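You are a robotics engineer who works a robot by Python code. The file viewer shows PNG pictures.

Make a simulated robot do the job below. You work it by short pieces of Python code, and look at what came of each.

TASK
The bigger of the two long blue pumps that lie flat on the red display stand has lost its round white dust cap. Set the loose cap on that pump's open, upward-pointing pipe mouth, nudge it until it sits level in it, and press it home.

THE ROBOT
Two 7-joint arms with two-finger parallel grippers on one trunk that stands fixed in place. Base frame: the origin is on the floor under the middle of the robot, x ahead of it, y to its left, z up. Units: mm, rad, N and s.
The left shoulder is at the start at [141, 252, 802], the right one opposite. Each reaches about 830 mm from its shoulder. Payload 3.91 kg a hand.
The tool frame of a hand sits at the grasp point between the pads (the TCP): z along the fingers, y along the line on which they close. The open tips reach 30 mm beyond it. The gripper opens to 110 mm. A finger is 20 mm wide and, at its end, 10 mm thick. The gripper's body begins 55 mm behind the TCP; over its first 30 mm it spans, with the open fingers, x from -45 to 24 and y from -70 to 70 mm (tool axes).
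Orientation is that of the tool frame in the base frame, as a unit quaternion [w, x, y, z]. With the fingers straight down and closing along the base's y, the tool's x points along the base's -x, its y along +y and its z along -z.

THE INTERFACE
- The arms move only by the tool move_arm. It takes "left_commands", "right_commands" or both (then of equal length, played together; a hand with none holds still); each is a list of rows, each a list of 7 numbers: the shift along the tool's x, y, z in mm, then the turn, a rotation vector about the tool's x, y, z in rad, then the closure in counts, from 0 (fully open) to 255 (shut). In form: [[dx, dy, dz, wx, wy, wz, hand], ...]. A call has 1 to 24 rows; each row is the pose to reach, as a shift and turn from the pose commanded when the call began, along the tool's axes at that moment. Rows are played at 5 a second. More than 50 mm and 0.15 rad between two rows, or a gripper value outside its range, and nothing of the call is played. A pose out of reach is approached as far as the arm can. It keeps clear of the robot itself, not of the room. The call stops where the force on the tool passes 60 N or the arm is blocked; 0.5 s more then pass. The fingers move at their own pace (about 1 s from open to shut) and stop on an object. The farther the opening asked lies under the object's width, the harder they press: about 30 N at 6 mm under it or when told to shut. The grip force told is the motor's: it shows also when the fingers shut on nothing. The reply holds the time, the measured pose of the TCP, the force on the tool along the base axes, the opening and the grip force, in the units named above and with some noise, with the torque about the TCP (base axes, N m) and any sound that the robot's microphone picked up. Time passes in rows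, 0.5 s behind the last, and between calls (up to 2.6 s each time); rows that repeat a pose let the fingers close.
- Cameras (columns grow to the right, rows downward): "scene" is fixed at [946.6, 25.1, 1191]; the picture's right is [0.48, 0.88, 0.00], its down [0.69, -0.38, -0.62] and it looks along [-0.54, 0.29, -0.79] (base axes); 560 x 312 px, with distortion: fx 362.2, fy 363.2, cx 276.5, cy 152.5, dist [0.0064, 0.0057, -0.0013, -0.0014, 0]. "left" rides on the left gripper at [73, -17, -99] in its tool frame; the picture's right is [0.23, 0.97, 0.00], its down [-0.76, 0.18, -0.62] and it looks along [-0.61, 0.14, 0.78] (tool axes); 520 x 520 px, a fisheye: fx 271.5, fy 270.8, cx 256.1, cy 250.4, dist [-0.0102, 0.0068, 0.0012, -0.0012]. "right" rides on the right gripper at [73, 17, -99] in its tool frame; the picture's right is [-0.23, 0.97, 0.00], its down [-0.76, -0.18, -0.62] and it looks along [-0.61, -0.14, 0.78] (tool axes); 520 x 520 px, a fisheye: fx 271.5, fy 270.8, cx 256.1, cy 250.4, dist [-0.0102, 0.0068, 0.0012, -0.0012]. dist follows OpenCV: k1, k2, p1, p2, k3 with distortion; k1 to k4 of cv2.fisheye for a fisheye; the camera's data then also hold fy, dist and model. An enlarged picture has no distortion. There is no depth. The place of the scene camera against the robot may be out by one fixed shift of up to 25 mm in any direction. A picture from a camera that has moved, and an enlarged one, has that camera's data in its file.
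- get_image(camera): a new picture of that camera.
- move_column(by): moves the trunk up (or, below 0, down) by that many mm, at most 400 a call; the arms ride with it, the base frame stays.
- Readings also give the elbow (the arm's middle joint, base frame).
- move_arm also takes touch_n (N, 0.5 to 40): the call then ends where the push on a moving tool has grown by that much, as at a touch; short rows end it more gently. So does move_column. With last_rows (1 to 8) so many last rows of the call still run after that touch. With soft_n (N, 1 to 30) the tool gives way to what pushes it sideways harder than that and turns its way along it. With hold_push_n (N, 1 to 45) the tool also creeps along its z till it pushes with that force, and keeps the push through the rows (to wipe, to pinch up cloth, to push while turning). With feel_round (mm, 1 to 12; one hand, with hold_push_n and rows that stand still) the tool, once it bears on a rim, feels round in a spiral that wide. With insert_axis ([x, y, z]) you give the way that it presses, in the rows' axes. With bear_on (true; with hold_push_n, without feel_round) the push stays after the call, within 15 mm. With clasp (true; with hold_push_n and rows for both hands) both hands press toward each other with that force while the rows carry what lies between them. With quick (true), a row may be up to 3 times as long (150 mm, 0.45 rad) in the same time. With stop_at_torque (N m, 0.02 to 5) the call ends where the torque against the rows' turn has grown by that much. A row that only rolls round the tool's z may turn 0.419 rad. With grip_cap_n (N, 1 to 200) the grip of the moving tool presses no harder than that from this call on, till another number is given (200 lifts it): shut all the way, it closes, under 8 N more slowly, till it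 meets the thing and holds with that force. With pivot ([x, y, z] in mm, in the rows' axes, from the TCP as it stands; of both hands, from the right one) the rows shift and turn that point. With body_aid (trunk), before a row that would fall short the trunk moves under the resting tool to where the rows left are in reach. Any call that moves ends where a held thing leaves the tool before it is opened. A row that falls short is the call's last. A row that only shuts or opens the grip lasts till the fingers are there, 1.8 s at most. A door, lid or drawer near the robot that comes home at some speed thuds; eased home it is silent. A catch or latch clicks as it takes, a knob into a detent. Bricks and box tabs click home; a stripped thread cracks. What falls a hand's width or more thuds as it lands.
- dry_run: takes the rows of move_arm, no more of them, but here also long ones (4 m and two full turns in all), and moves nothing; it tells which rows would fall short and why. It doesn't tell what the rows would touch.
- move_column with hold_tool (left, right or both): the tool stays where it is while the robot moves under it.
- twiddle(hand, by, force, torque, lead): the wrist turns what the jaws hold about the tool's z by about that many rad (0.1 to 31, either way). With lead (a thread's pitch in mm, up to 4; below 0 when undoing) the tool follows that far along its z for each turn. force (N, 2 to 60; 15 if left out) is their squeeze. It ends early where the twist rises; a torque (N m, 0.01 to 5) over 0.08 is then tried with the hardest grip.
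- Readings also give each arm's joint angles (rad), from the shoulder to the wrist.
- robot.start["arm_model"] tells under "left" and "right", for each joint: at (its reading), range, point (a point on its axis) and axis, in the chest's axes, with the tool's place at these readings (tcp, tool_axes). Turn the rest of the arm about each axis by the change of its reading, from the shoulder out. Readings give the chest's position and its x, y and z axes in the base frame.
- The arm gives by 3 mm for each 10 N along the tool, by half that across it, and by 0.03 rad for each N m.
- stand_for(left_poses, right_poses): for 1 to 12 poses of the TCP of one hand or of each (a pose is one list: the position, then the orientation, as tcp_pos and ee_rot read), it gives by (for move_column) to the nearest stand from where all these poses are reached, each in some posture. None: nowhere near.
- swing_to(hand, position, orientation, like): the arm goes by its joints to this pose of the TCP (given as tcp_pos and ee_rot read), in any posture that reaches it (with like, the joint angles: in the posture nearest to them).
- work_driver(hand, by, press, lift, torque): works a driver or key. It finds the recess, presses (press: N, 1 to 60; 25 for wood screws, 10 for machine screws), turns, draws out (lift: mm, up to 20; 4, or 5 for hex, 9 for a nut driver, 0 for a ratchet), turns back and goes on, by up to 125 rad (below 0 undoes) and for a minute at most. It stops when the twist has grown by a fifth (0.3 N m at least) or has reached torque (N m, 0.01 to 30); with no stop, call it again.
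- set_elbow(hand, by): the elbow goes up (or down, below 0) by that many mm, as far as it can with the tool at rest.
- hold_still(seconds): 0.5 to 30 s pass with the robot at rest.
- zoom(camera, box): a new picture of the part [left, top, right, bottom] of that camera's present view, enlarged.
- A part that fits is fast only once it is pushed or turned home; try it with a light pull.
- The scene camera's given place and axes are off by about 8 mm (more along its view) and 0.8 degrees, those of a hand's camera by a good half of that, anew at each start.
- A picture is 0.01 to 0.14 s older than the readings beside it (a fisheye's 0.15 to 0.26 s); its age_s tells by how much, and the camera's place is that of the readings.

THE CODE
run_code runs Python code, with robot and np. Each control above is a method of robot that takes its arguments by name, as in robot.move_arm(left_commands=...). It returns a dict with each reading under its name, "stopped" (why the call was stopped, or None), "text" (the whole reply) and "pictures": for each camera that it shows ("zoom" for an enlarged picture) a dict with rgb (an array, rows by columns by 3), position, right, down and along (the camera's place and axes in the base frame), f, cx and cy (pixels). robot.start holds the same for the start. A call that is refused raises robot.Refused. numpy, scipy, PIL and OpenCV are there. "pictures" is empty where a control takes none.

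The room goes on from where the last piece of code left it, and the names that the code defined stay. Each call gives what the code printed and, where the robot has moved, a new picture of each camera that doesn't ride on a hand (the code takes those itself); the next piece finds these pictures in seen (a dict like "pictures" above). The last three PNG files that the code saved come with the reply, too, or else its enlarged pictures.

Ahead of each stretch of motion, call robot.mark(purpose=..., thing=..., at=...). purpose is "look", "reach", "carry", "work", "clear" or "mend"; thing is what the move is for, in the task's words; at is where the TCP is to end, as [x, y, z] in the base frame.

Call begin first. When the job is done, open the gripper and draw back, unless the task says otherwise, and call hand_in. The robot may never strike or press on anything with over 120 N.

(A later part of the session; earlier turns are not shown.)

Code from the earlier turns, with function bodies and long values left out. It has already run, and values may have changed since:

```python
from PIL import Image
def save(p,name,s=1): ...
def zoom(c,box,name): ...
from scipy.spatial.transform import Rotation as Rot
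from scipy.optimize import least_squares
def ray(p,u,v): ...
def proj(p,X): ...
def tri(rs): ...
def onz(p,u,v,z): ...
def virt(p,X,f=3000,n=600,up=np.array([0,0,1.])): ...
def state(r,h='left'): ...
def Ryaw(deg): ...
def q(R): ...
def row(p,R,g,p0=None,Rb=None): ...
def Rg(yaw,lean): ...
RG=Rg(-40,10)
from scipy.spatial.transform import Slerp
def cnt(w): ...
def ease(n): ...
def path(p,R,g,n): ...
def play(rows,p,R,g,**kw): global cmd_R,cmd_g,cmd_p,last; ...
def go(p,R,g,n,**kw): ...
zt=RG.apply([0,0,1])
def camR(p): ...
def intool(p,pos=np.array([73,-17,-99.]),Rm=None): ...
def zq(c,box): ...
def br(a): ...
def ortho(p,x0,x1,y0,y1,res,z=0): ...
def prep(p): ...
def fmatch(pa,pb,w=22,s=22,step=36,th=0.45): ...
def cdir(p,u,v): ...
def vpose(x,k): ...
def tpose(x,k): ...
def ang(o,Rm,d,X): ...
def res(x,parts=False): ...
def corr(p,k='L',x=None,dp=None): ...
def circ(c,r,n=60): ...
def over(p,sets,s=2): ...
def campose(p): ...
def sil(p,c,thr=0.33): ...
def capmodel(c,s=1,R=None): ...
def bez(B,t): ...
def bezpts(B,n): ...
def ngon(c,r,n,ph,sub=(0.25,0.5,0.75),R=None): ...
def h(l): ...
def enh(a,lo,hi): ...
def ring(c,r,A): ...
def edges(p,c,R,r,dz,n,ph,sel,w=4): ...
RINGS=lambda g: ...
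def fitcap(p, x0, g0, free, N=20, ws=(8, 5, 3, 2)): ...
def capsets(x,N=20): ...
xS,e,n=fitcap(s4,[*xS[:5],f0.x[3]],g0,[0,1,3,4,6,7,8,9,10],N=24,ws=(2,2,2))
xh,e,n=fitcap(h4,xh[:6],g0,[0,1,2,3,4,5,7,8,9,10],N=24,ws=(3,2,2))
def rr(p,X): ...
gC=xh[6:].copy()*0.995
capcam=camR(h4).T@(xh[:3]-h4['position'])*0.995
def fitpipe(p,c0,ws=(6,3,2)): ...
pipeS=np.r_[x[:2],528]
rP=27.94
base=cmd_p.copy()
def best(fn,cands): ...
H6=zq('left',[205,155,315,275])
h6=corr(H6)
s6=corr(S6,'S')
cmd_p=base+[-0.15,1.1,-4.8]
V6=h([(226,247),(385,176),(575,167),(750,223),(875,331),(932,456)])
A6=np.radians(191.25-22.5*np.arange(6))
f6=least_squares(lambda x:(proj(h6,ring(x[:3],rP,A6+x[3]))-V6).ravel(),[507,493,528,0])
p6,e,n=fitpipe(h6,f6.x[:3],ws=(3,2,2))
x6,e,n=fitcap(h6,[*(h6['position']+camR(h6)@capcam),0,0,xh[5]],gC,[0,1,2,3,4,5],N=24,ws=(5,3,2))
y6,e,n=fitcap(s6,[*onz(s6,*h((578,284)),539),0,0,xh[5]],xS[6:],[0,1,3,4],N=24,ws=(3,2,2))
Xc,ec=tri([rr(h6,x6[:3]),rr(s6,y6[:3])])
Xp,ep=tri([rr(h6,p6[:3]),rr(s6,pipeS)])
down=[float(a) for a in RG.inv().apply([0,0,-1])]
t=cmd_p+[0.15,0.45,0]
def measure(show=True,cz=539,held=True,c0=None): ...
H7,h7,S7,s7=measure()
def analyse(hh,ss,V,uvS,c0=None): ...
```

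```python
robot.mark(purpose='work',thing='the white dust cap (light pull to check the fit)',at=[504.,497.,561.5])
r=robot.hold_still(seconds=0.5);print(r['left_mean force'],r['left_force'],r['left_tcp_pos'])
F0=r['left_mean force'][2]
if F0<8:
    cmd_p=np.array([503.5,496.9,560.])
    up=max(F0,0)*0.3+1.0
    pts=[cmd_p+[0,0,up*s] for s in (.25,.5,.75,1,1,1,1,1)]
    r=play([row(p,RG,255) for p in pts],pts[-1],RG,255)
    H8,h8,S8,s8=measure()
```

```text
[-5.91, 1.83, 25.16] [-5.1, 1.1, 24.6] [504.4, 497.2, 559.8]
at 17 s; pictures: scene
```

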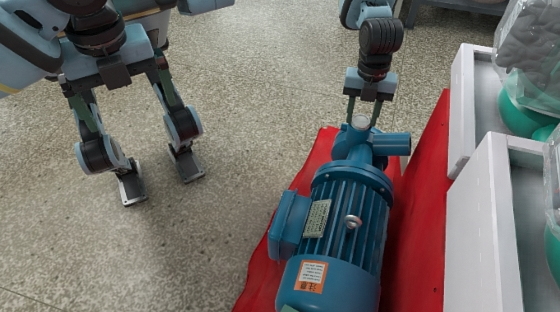

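```python
cmd_p=np.array([503.5,496.9,560.-8]);b=cmd_p.copy()
pts=[b+[0,0,z] for z in (2,4.5,6.5,7.5,8,8,8)]
r=play([row(p,RG,255) for p in pts],pts[-1],RG,255)
H8,h8,S8,s8=measure()
analyse(h8,s8,[(212,261),(375,189),(565,179),(742,235),(868,343),(928,468)],(580,290))
```

```text
t: 18.0
left_tcp_pos: [504.4, 497.3, 559.9]
left_ee_rot: [0.082, 0.339, 0.937, -0.03]
left_force: [-2.7, 0.4, 7.4]
left_mean force: [-1.64, 0.38, 7.8]
left_torque: [0.08, 0.04, -0.02]
left_opening: 46.6
left_gripper_force: 29.3
left_joint angles: [-0.312, 1.614, 0.939, 1.847, 1.609, -1.232, -0.394]
left_elbow: [182.8, 581.5, 803.2]
left joints allow a turn about the tool's z of: [2.618, -3.316]
trunk travel left (down, up): [-74.0, 441.0]
chest position: [126.4, -0.5, 816.6]
chest axes: [[0.6924, 0.0003, -0.7216], [0.0, 1.0, 0.0004], [0.7216, -0.0003, 0.6924]]
[507.3028 492.8203 529.3611   0.0017] 0.026287324145149386 18
[507.3225 492.7591 540.4884  -0.0012  -0.0047   3.5476] 0.08514252289752393 143
[506.9662 491.5425 539.      -0.0004  -0.0079   3.5447] 0.10343239353556569 147
stereo [  0.0028   0.1054 -11.2075] hand only [ -0.0197   0.0612 -11.1273]
at 18 s; pictures: scene, z1.png, z2.png
```

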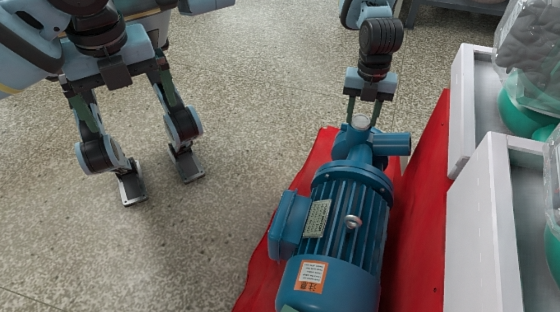

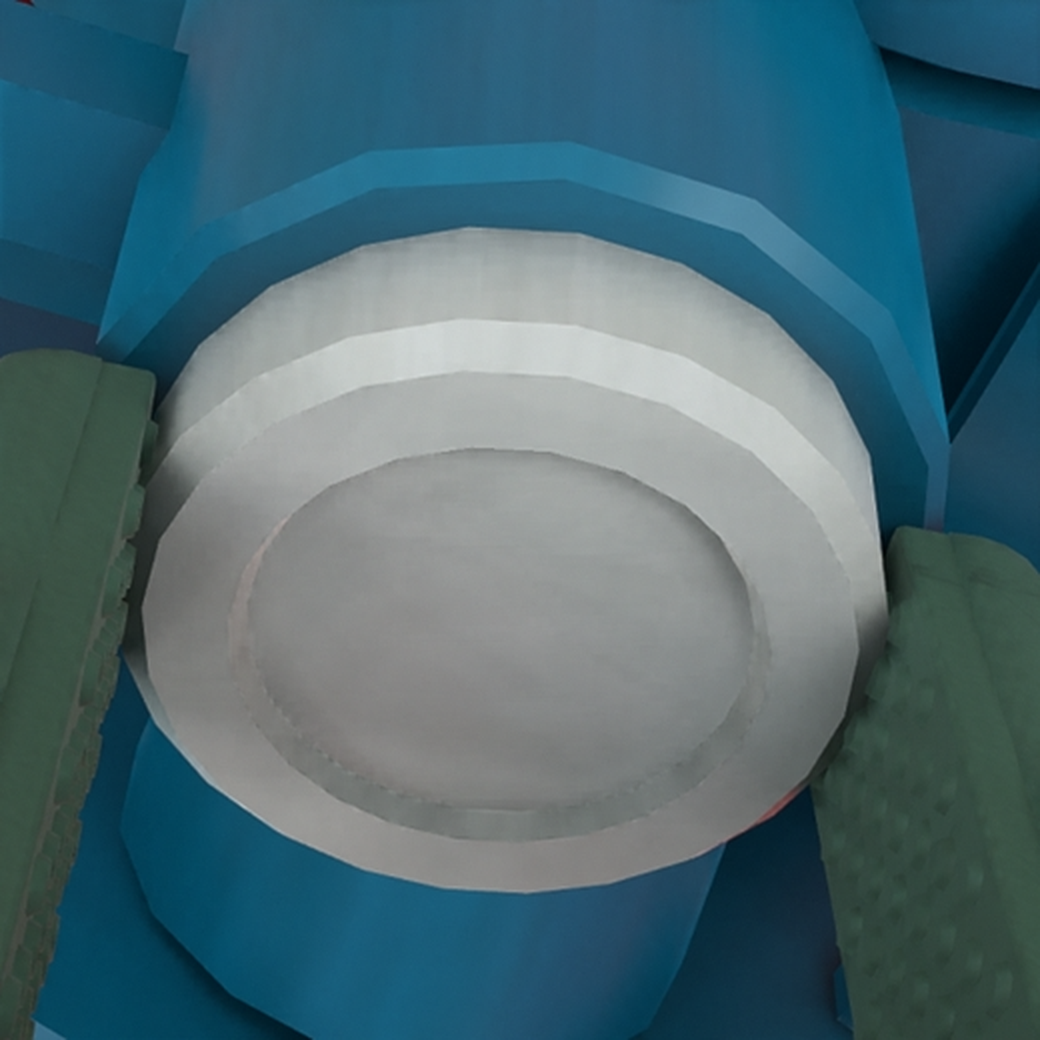

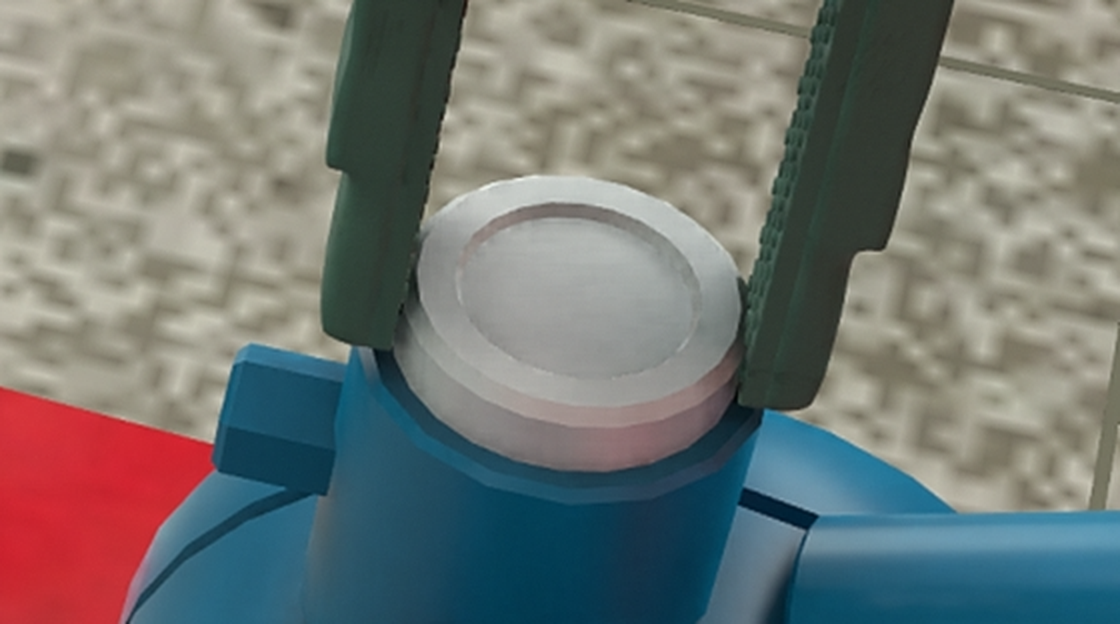

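```python
cmd_p=np.array([503.5,496.9,560.-3.4]);b=cmd_p.copy()
pts=[b+[0,0,z] for z in (2,3.6,4.8,4.8,4.8,4.8)]
r=play([row(p,RG,255) for p in pts],pts[-1],RG,255)
H9,h9,S9,s9=measure()
analyse(h9,s9,[(212,261),(375,189),(565,179),(742,235),(868,343),(928,468)],(580,290))
```

```text
t: 19.3
left_tcp_pos: [504.4, 498.2, 562.2]
left_ee_rot: [0.081, 0.338, 0.937, -0.031]
left_force: [0.5, -0.2, -0.3]
left_mean force: [-0.18, 0.26, 0.08]
left_torque: [0.03, 0.02, 0.01]
left_opening: 46.6
left_gripper_force: 29.1
left_joint angles: [-0.307, 1.613, 0.939, 1.847, 1.613, -1.237, -0.396]
left_elbow: [182.8, 581.5, 803.2]
left joints allow a turn about the tool's z of: [2.618, -3.316]
trunk travel left (down, up): [-74.0, 441.0]
chest position: [126.8, -0.2, 816.5]
chest axes: [[0.692, 0.0, -0.7219], [0.0, 1.0, 0.0], [0.7219, 0.0, 0.692]]
[ 362033.3303 -165598.2411 -907449.1645       0.0001] nan 0
[508.0133 493.7085 540.7565  -0.0029  -0.0033   3.5475] 0.029911922882543664 142
[506.1419 492.4431 539.      -0.0012  -0.0052   3.5447] 0.11307340769016133 147
stereo [-25.4599  22.8582 -47.3265] hand only [ 361525.3169 -166091.9496 -907989.921 ]
at 19 s; pictures: scene, z1.png, z2.png
```

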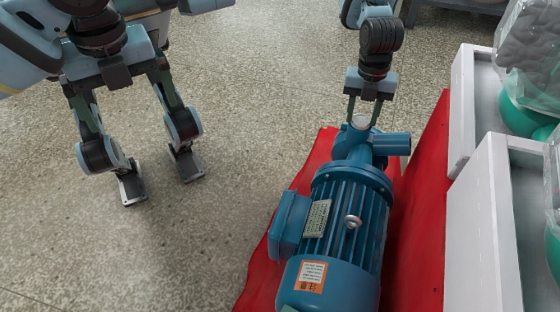

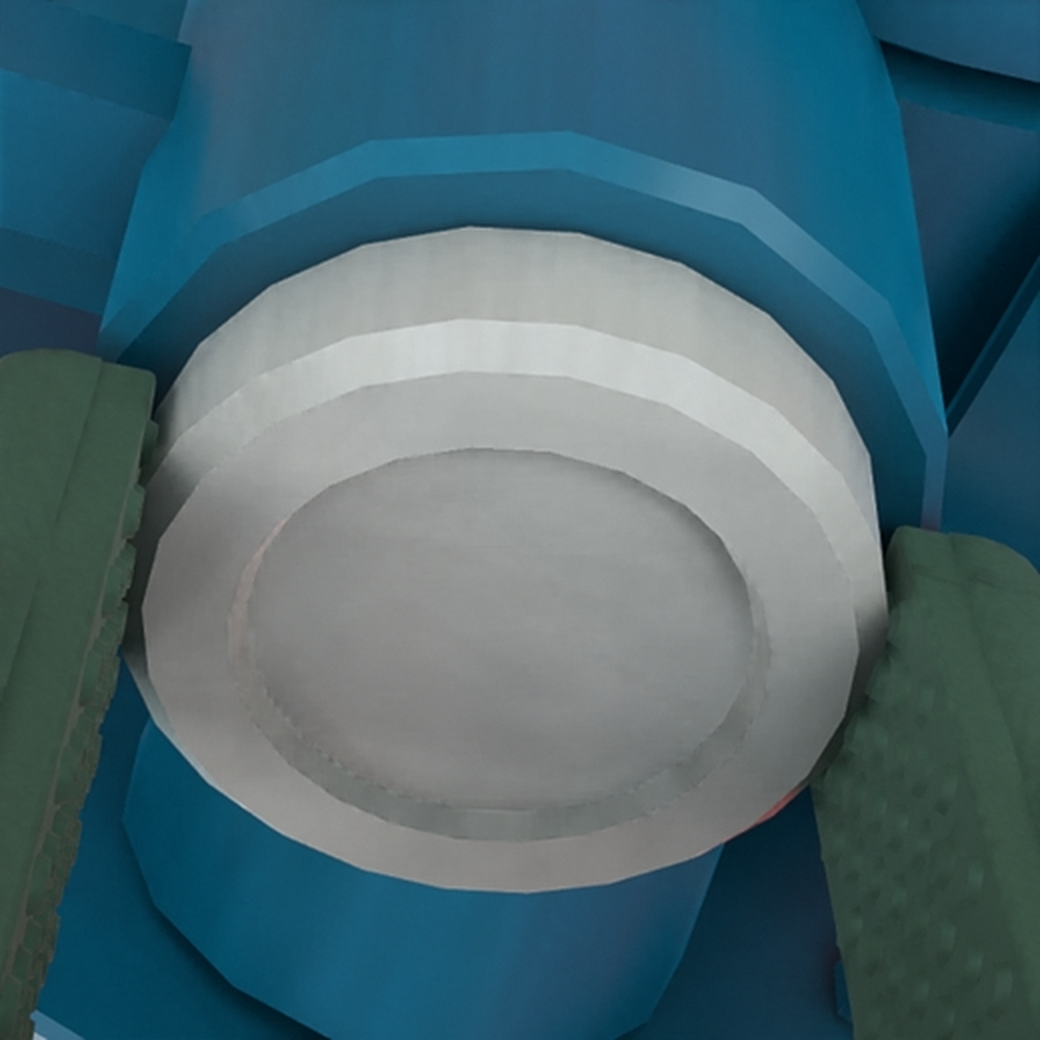

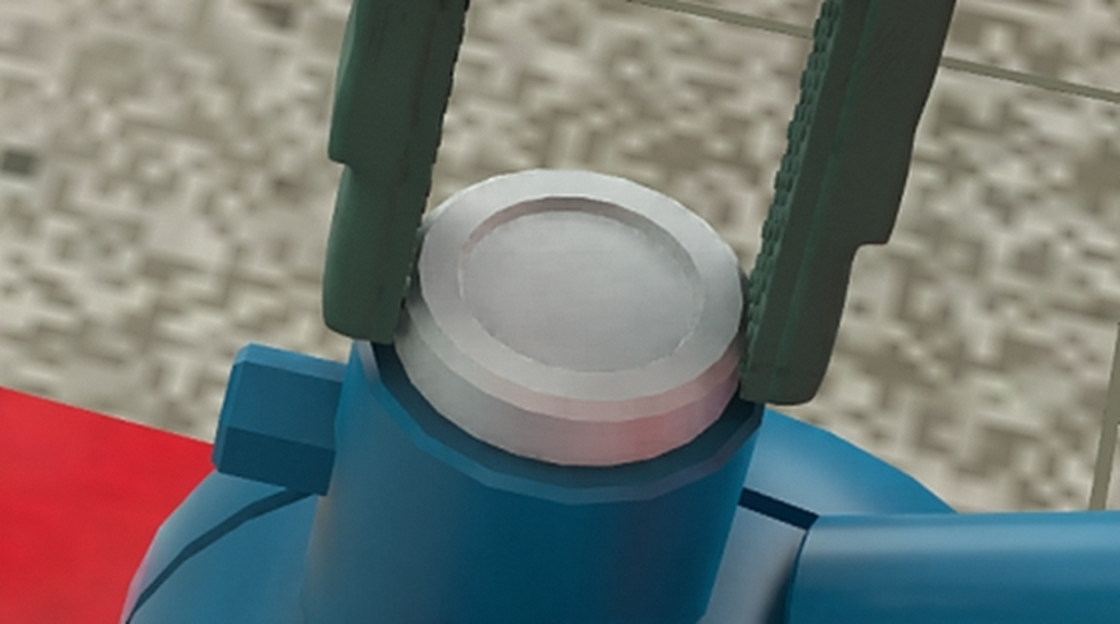

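```python
analyse(h9,s9,[(215,249),(376,178),(566,169),(742,224),(867,331),(924,457)],(582,284))
# fingertip corners while pressed (picture 7)
pT,RT=campose(H7)
for uv,y in (((155,373),-23.3),((899,528),23.3)):
    o,d=ray(h7,*h(uv));n=RT.apply([0,1,0]);c=np.array([507.35,492.77,540.36])
    for yy in (y,y*1.05):
        X=o+d*((c+yy*n-o)@n)/(d@n);print(uv,yy,X-c)
a=ray(h7,*h((155,373)));b=ray(h7,*h((899,528)))
for z in (529.3,530.3,531.3): 
    A=onz(h7,*h((155,373)),z);Bq=onz(h7,*h((899,528)),z);print(z,np.linalg.norm(A-Bq),Ryaw(-40).inv().apply((A+Bq)/2-c))
cs=np.array([507.0,491.5,539])
tips=[cs+[0,0,-7.8]+RG.apply([x,y,0]) for x in(-10,10) for y in(-34,-24,24,34)]
Image.fromarray(over(s7,[np.array(tips)])).save('z2.png')
tips=[c+[0,0,-7.8]+RG.apply([x,y,0]) for x in(-10,10) for y in(-34,-24,24,34)]
Image.fromarray(over(h7,[np.array(tips)])).save('z1.png')
```

```text
[508.0624 493.6695 528.3687   0.0013] 0.019914574917768164 18
[508.0133 493.7085 540.7565  -0.0029  -0.0033   3.5475] 0.029911922882543664 142
[506.1326 492.4329 539.      -0.001   -0.0056   3.5447] 0.10103150459682522 148
stereo [  0.0343   0.0323 -12.3583] hand only [  0.049   -0.039  -12.3878]
(155, 373) -23.3 [-32.7249  -3.0536   7.8783]
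(155, 373) -24.465000000000003 [-20.0147 -15.174  -14.3961]
(899, 528) 23.3 [ 6.5668 24.8545 -7.6401]
(899, 528) 24.465000000000003 [  9.1558  24.2118 -10.6874]
529.3 48.89808721126257 [ 8.23    0.1268 11.06  ]
530.3 48.46347535104193 [ 9.0166 -0.0404 10.06  ]
531.3 48.02886349082134 [ 9.8033 -0.2077  9.06  ]
at 19 s; pictures: z2.png, z1.png
```

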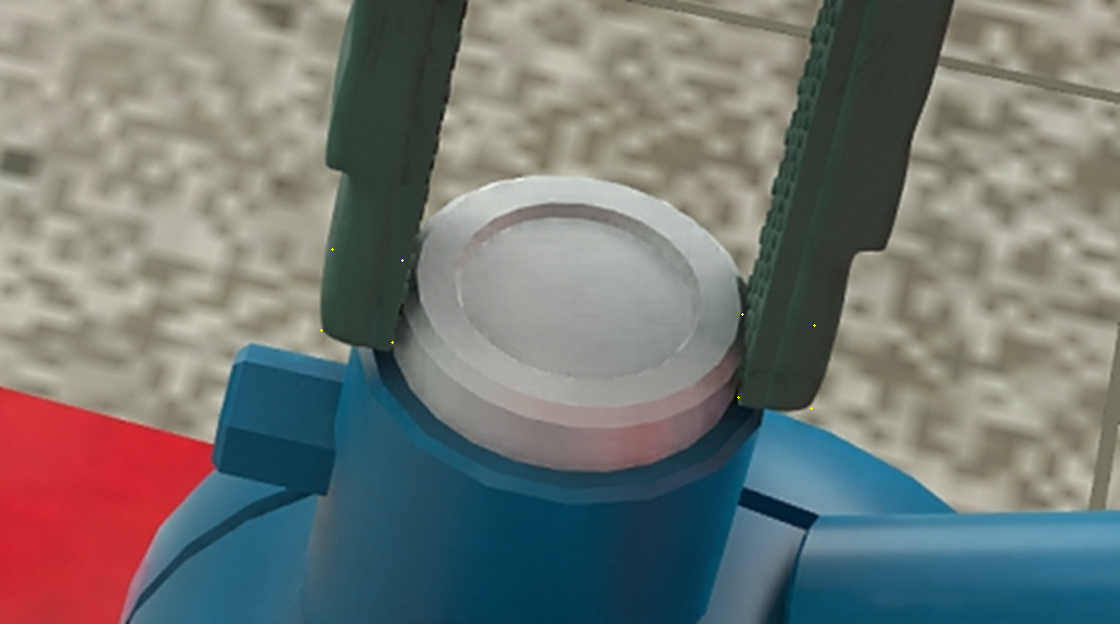

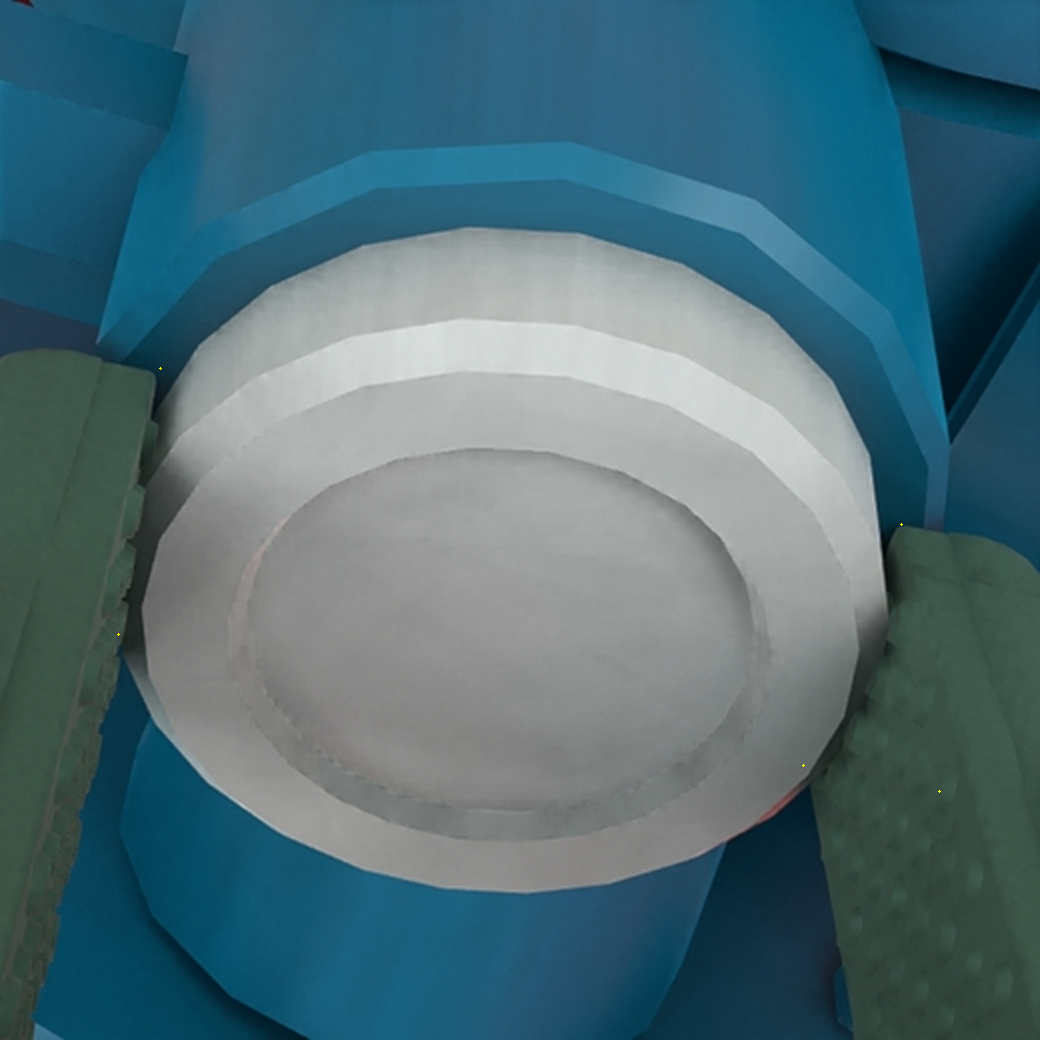

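```python
b=cmd_p.copy()
robot.mark(purpose='mend',thing='the white dust cap (lift clear and set on the pipe mouth again)',at=[float(a) for a in b+[0,0,-1.0]])
pts=[b+[0,0,z] for z in (6,16,22,22,16,9,4,1.2,-0.3,-1.0,-1.0)]
r=play([row(p,RG,255) for p in pts],pts[-1],RG,255)
H10,h10,S10,s10=measure()
def auto_pipe(hh,c0,rng=2.5):
    res_=[]
    for dx in np.arange(-rng,rng+.1,1.25):
        for dy in np.arange(-rng,rng+.1,1.25):
            try:
                x,e,n=fitpipe(hh,np.array(c0)+[dx,dy,0],ws=(5,3,2))
                if n>=14 and np.isfinite(e) and np.linalg.norm(x[:3]-c0)<6: res_.append((round(e,3),x[:3].round(2),n))
            except Exception: pass
    res_.sort(key=lambda t:t[0]);return res_
import warnings;warnings.filterwarnings('ignore')
analyse(h10,s10,[(212,259),(375,187),(565,177),(742,233),(868,341),(928,466)],(580,289))
```

```text
t: 21.6
left_tcp_pos: [504.4, 497.8, 562.1]
left_ee_rot: [0.081, 0.338, 0.937, -0.031]
left_force: [-0.7, 0.3, 2.1]
left_torque: [0.0, 0.02, 0.01]
left_opening: 46.6
left_gripper_force: 29.4
left_joint angles: [-0.295, 1.614, 0.925, 1.848, 1.611, -1.236, -0.394]
left_elbow: [182.8, 581.5, 803.2]
left joints allow a turn about the tool's z of: [2.618, -3.316]
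trunk travel left (down, up): [-74.0, 441.0]
chest position: [126.6, -0.3, 816.6]
chest axes: [[0.6921, 0.0001, -0.7218], [0.0, 1.0, 0.0001], [0.7218, -0.0001, 0.6921]]
[  9483.7638  -8428.0241 -15765.7384      1.8498] 0.11421110606990498 13
[507.9791 493.3219 540.6999  -0.0027  -0.004    3.5459] 0.07985693289837933 140
[506.1982 491.9693 539.      -0.0009  -0.0063   3.5447] 0.10651052379482978 146
stereo [-11.8709  -6.5937 -16.0655] hand only [  8975.7847  -8921.346  -16306.4382]
at 22 s; pictures: scene, z1.png, z2.png
```

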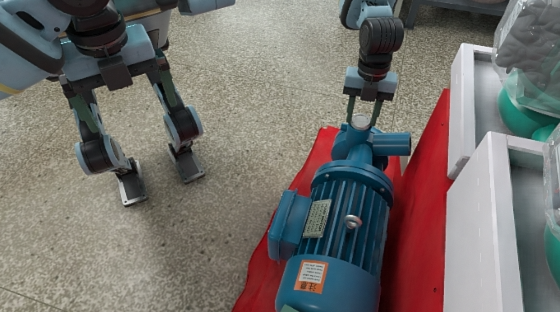

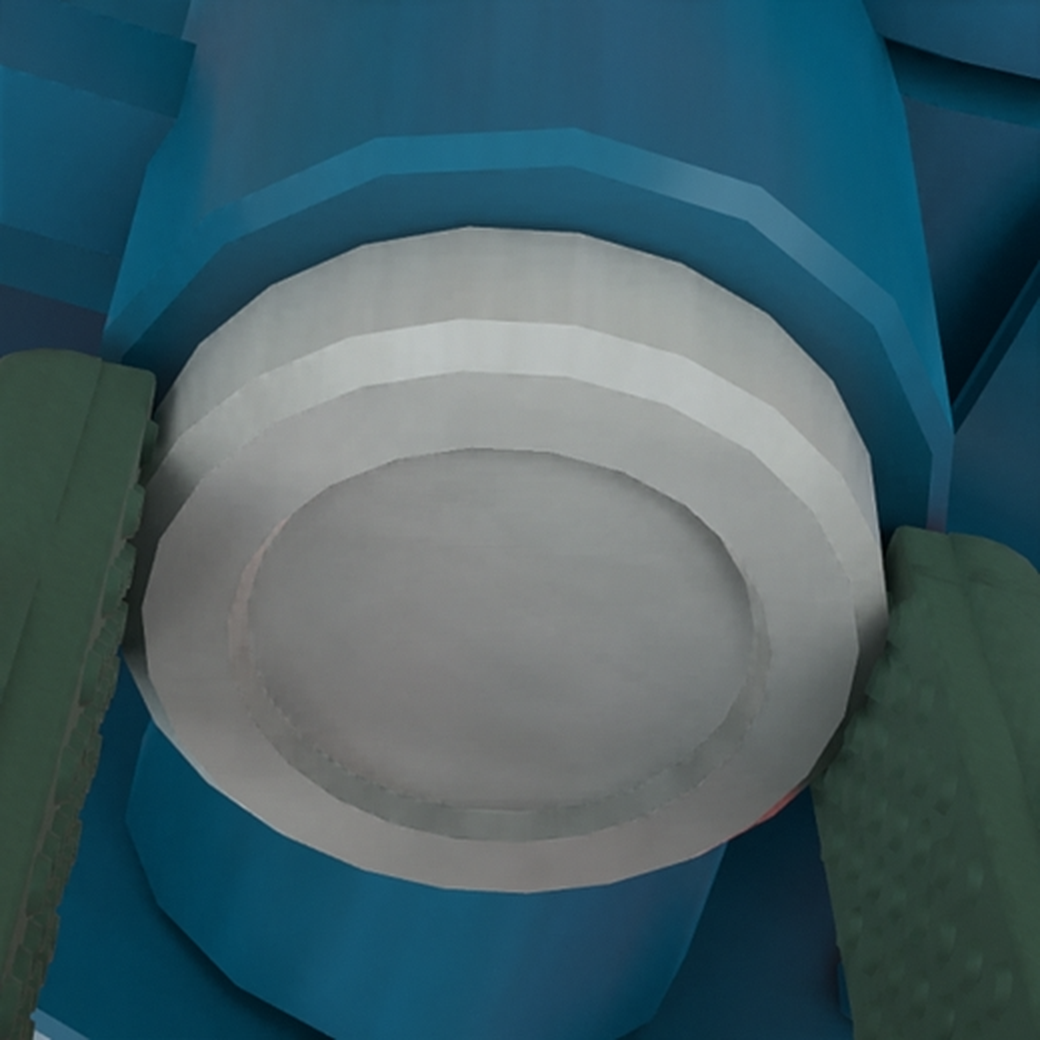

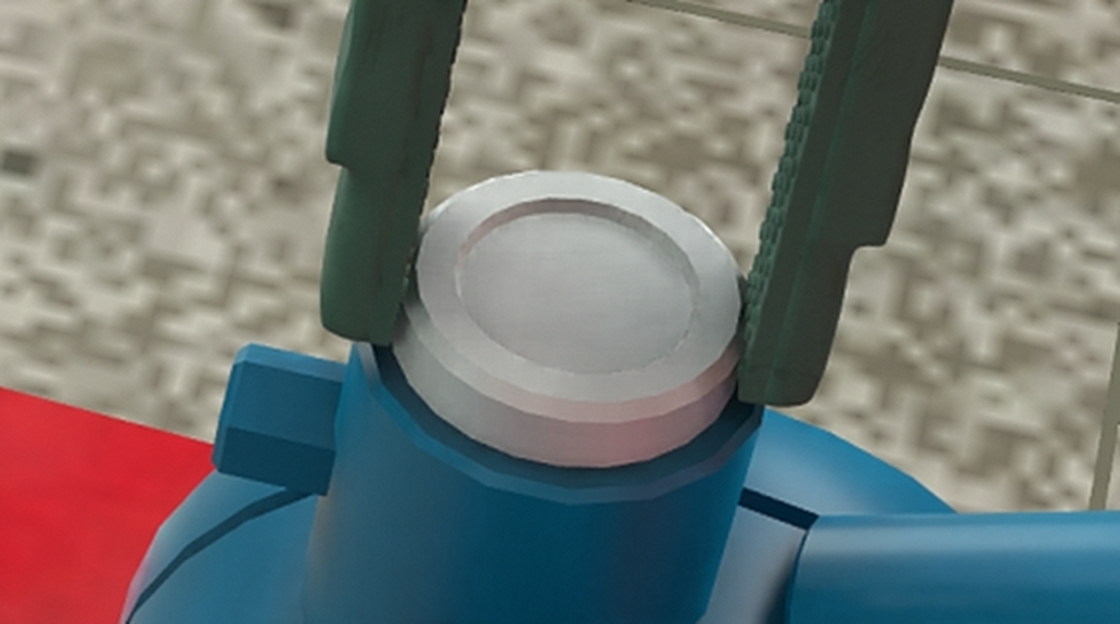

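```python
analyse(h10,s10,[(224,245),(383,174),(573,166),(748,221),(874,328),(931,454)],(578,285))
b=cmd_p.copy()+[0.05,0.4,0.6]
robot.mark(purpose='work',thing='the white dust cap (nudge it to the middle)',at=[float(a) for a in b])
r=play([row(b,RG,255),row(b,RG,255)],b,RG,255)
robot.mark(purpose='clear',thing='the white dust cap',at=[float(a) for a in b])
r=play([row(b,RG,cnt(58))],b,RG,cnt(58))
H11,h11,S11,s11=measure()
```

```text
[508.038  493.6777 528.2898   0.0013] 0.016814035337150805 18
[507.9791 493.3219 540.6999  -0.0027  -0.004    3.5459] 0.07985693289837933 140
[506.1973 491.9699 539.      -0.0009  -0.0063   3.5447] 0.10135755221194417 146
stereo [ -0.0048   0.461  -12.316 ] hand only [  0.0589   0.3558 -12.4101]
t: 22.1
left_tcp_pos: [504.4, 497.8, 562.1]
left_ee_rot: [0.081, 0.338, 0.937, -0.031]
left_force: [-0.5, -0.9, 2.6]
left_torque: [0.0, -0.02, 0.01]
left_opening: 46.6
left_gripper_force: 29.2
left_joint angles: [-0.295, 1.614, 0.925, 1.848, 1.613, -1.236, -0.394]
left_elbow: [182.8, 581.5, 803.2]
left joints allow a turn about the tool's z of: [2.618, -3.316]
trunk travel left (down, up): [-74.0, 441.0]
chest position: [126.7, -0.3, 816.6]
chest axes: [[0.6921, 0.0001, -0.7218], [0.0, 1.0, 0.0001], [0.7218, -0.0001, 0.6921]]
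t: 22.9
left_tcp_pos: [504.9, 496.2, 561.3]
left_ee_rot: [0.081, 0.338, 0.937, -0.031]
left_force: [0.0, 0.3, -0.9]
left_mean force: [-0.24, 0.08, 1.01]
left_torque: [0.04, 0.01, 0.0]
left_opening: 57.8
left_gripper_force: 0.0
left_joint angles: [-0.295, 1.613, 0.925, 1.848, 1.611, -1.236, -0.394]
left_elbow: [182.8, 581.5, 803.2]
left joints allow a turn about the tool's z of: [2.618, -3.316]
trunk travel left (down, up): [-74.0, 441.0]
chest position: [126.8, -0.2, 816.5]
chest axes: [[0.692, 0.0, -0.7219], [0.0, 1.0, 0.0], [0.7219, 0.0, 0.692]]
heard: snap
at 23 s; pictures: scene, z1.png, z2.png
```

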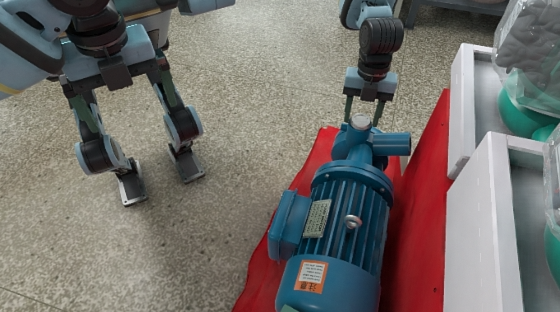

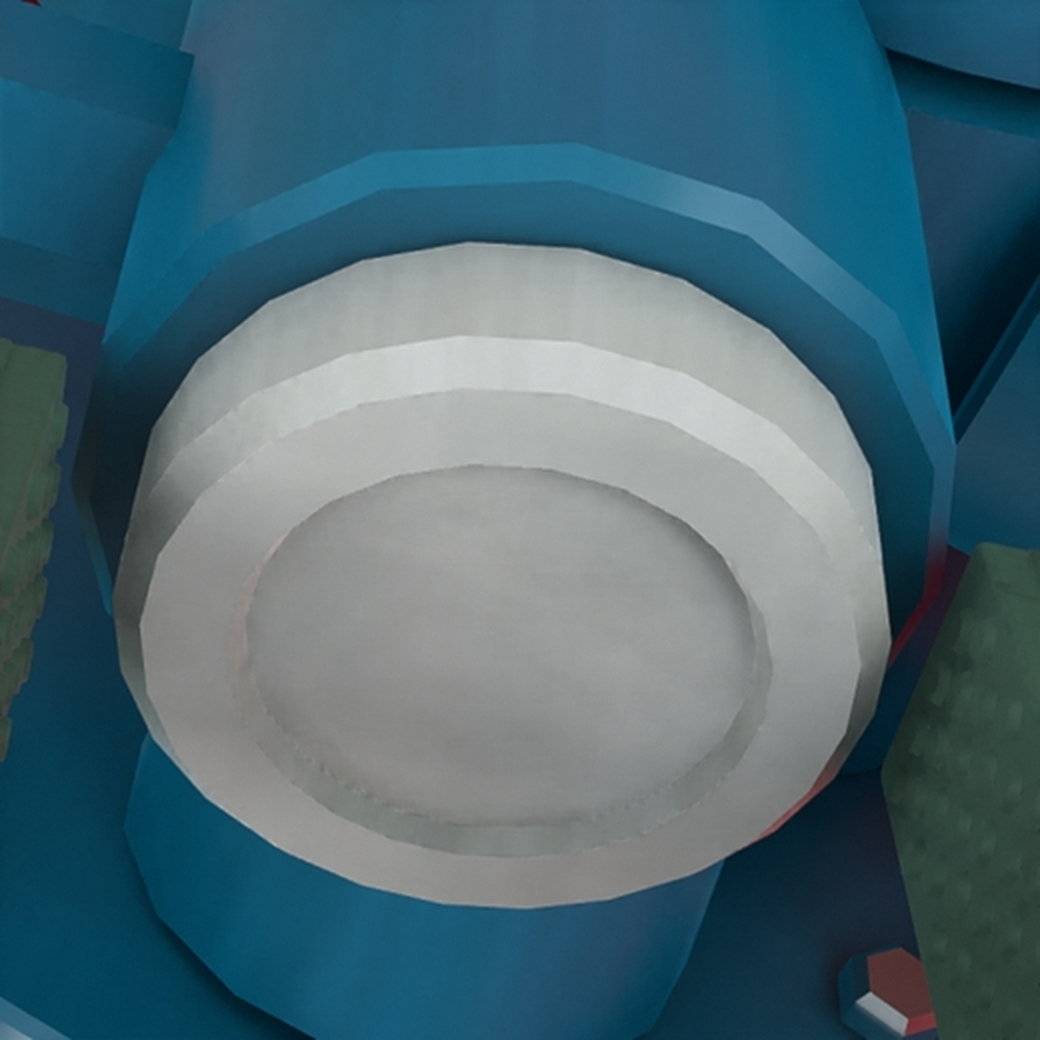

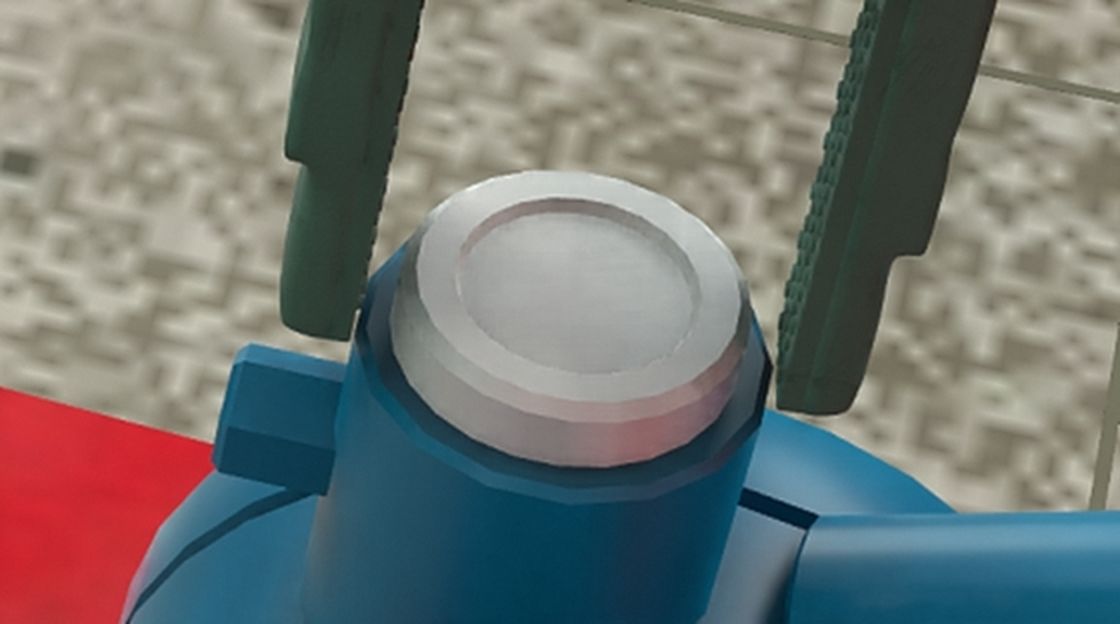

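```python
c0=onz(h11,*h((501,650)),(h11['position']+camR(h11)@capcam)[2]+1.0)
analyse(h11,s11,[(224,259),(381,190),(574,180),(750,236),(877,342),(934,468)],(578,285),c0=c0)
x11,e,n=fitcap(h11,[*c0,0,0,xh[5]],gC,[0,1,2,3,4,5],N=24,ws=(5,3,2))
rel=x11[:3]-campose(H11)[0];print('cap top from TCP',rel)
capC=cmd_p+rel
RV=Rg(-40,0)
if e<0.2:
    above=capC+[0,0,30+8]
    robot.mark(purpose='reach',thing='the top of the white dust cap',at=[float(a) for a in capC+[0,0,30]])
    sl=Slerp([0,1],Rot.concatenate([RG,RV]));tip0=cmd_p+30*zt;tip1=above-[0,0,30]
    rows=[]
    for s,sr,g in ((.35,.1,cnt(58)),(.8,.3,cnt(58)),(1,.55,cnt(58)),(1,.8,cnt(45)),(1,.95,255),(1,1,255)):
        R=sl(sr);rows.append(row(tip0+(tip1-tip0)*s-R.apply([0,0,30]),R,g))
    play(rows,above,RV,255,grip_cap_n=200)
    H12,h12,S12,s12=measure()
```

```text
[507.9764 493.7249 529.0802   0.0015] 0.025151530537097948 18
[502.0895 497.9868 544.9661  -0.0535   0.0049   3.3931] 0.1425314068133555 11
[506.1779 492.0218 539.      -0.0007  -0.0056   3.5447] 0.10101678306341841 146
stereo [  1.3616  -1.4075 -10.1925] hand only [  5.887   -4.2618 -15.8859]
cap top from TCP [ -1.5611   1.2166 -17.0805]
t: 24.5
left_tcp_pos: [503.5, 496.8, 580.8]
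left_ee_rot: [-0.001, 0.34, 0.94, 0.0]
left_force: [-0.1, -0.3, 0.4]
left_torque: [0.01, 0.0, 0.01]
left_opening: 0.1
left_gripper_force: 23.6
left_joint angles: [-0.264, 1.707, 0.929, 1.827, 1.597, -1.415, -0.326]
left_elbow: [207.9, 577.3, 819.1]
left joints allow a turn about the tool's z of: [2.618, -3.316]
trunk travel left (down, up): [-74.0, 441.0]
chest position: [126.9, -0.3, 816.5]
chest axes: [[0.6919, 0.0001, -0.722], [0.0, 1.0, 0.0001], [0.722, 0.0, 0.6919]]
at 25 s; pictures: scene, z1.png, z2.png
```

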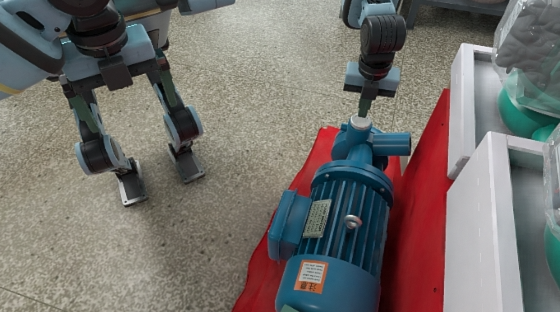

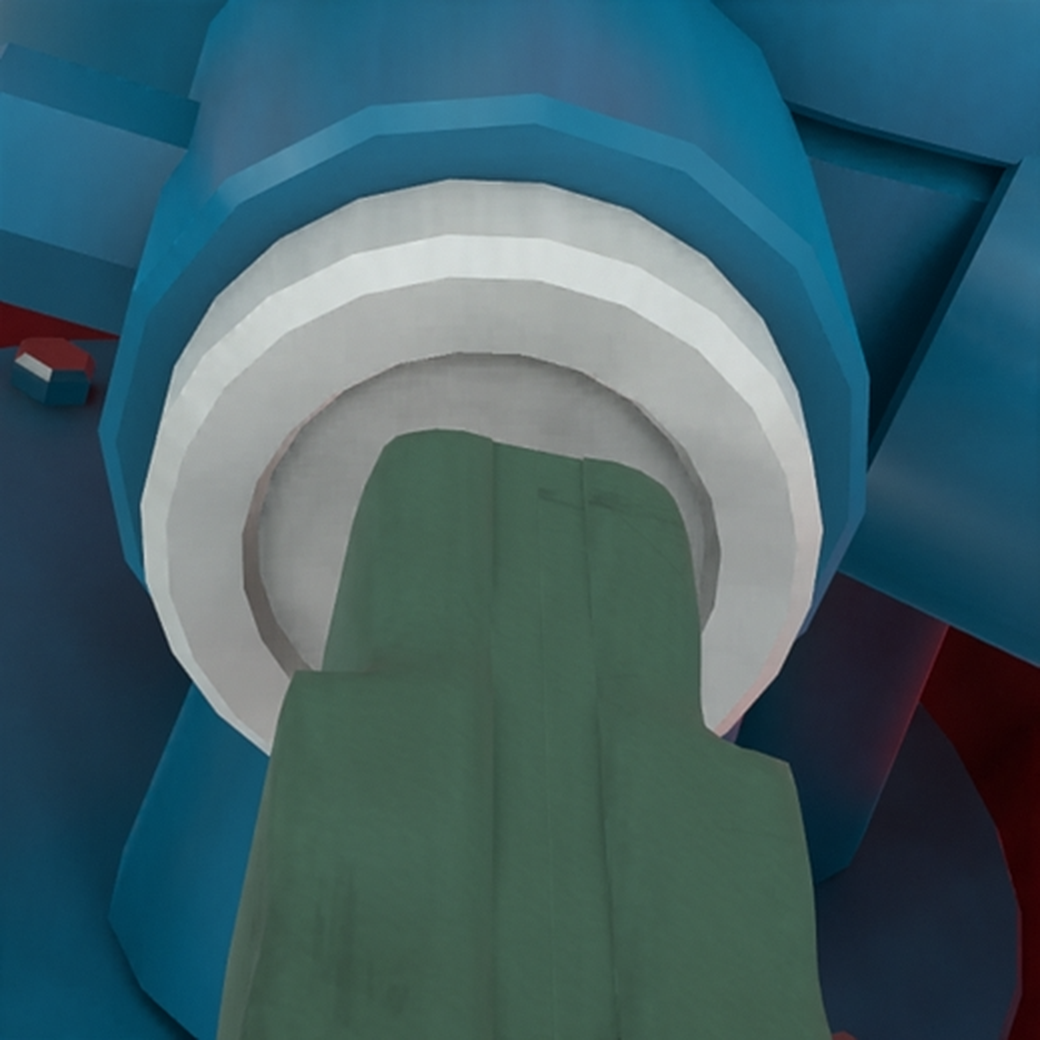

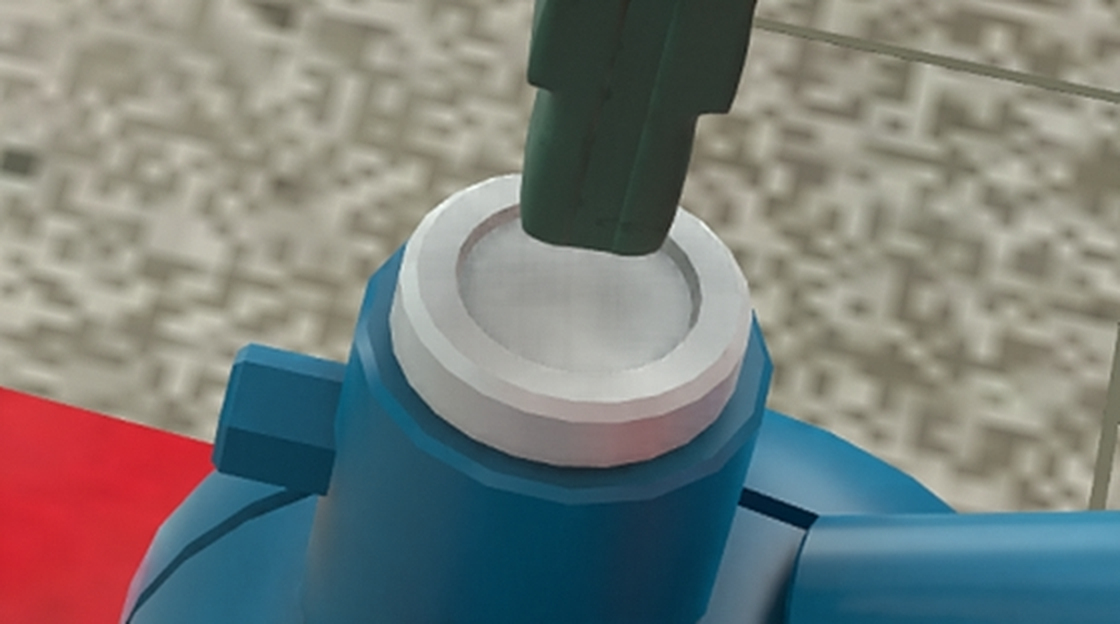

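```python
def cap_from_bottom(hh,V,a0):
    f=least_squares(lambda x:(proj(hh,ring(x[:3],gC[1],x[3]-np.radians(15)*np.arange(len(V))))-h(V)).ravel(),[508,493,529,a0]);return f.x[:3]+[0,0,gC[3]]
c0=cap_from_bottom(h11,[(199,358),(270,300),(363,260),(470,242),(580,249),(684,279),(769,329),(833,397)],3.55)
analyse(h11,s11,[(224,259),(381,190),(574,180),(750,236),(877,342),(934,468)],(578,285),c0=c0)
c0=cap_from_bottom(h12,[(214,298),(279,239),(361,197),(452,179),(545,184),(633,211),(709,259),(766,324)],3.55)
x12,e,n=fitcap(h12,[*c0,0,0,xh[5]],gC,[0,1,2,3,4,5],N=24,ws=(4,3,2));print(x12[:6],e,n)
pT,RT=campose(H12);rel=x12[:3]-(pT+RT.apply([0,0,30]));print('cap top from tips',rel,pT-cmd_p)
```

```text
[507.9764 493.7249 529.0802   0.0015] 0.025151530537097948 18
[507.9281 493.3648 541.5545  -0.0024  -0.0035   3.5477] 0.07841884340484603 141
[506.1779 492.0218 539.      -0.0007  -0.0056   3.5447] 0.10101678306341841 146
stereo [ -0.0461   0.4784 -12.4007] hand only [  0.0483   0.3602 -12.4744]
[508.1041 492.7367 540.1699   0.0026   0.0043   3.5449] 0.07613076034626025 107
cap top from tips [  5.3704  -4.3133 -11.9057] [ 0.8038 -1.4606  0.156 ]
at 25 s; pictures: none, as the robot has not moved
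```

```python
b=cmd_p+[5.3,-4.3,0]
robot.mark(purpose='reach',thing='the top of the white dust cap',at=[float(a) for a in b+[0,0,-14]])
pts=[cmd_p+[2.9,-2.4,-2.5]]+[b+[0,0,-z] for z in (6,9.5,11.5,12.7,13.9,15.1,16.3,17.5,18.7)]
r=play([row(p,RV,255) for p in pts],pts[-1],RV,255,touch_n=3)
cmd_R=RV;cmd_p=np.array([b[0],b[1],cmd_p[2]])
H13,h13,S13,s13=measure();z13=campose(H13)[0];print(z13)
if r['stopped']:
    robot.mark(purpose='work',thing='the white dust cap (press it home)',at=[float(a) for a in cmd_p+[0,0,-2]])
    r=play([row(cmd_p,RV,255)]*10,cmd_p,RV,255,hold_push_n=35)
    H14,h14,S14,s14=measure();print(campose(H14)[0])
```

```text
t: 26.3
left_tcp_pos: [508.9, 492.3, 570.2]
left_ee_rot: [-0.001, 0.34, 0.94, 0.0]
left_force: [0.4, 0.8, 1.1]
left_torque: [-0.02, -0.01, 0.02]
left_opening: 0.1
left_gripper_force: 23.3
left_joint angles: [-0.284, 1.735, 0.911, 1.815, 1.599, -1.374, -0.312]
left_elbow: [217.9, 577.1, 821.3]
left joints allow a turn about the tool's z of: [2.618, -3.316]
trunk travel left (down, up): [-74.0, 441.0]
chest position: [126.8, -0.2, 816.5]
chest axes: [[0.692, 0.0, -0.7219], [0.0, 1.0, 0.0], [0.7219, 0.0, 0.692]]
stopped in row 6 (left hand): the force on the tool changed by as much as was asked; the commanded pose now lies on the row's line, as far along as the tool got
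STOPPED stopped in row 6 (left hand): the force on the tool changed by as much as was asked; the commanded pose now lies on the row's line, as far along as the tool got
[508.1285 493.298  572.2861]
t: 28.4
left_tcp_pos: [509.0, 492.2, 570.0]
left_ee_rot: [0.001, 0.341, 0.94, 0.002]
left_force: [-7.3, 1.4, 34.9]
left_mean force: [-6.35, 0.36, 29.28]
left_torque: [0.05, 0.29, -0.01]
left_opening: 0.1
left_gripper_force: 23.9
left_joint angles: [-0.288, 1.74, 0.904, 1.808, 1.6, -1.363, -0.318]
left_elbow: [220.9, 576.3, 822.2]
left joints allow a turn about the tool's z of: [2.618, -3.316]
trunk travel left (down, up): [-74.0, 441.0]
chest position: [124.5, -1.9, 816.7]
chest axes: [[0.6938, 0.0014, -0.7202], [0.0, 1.0, 0.0019], [0.7202, -0.0013, 0.6938]]
[507.9768 490.8339 572.7082]
at 28 s; pictures: scene, z1.png, z2.png
```

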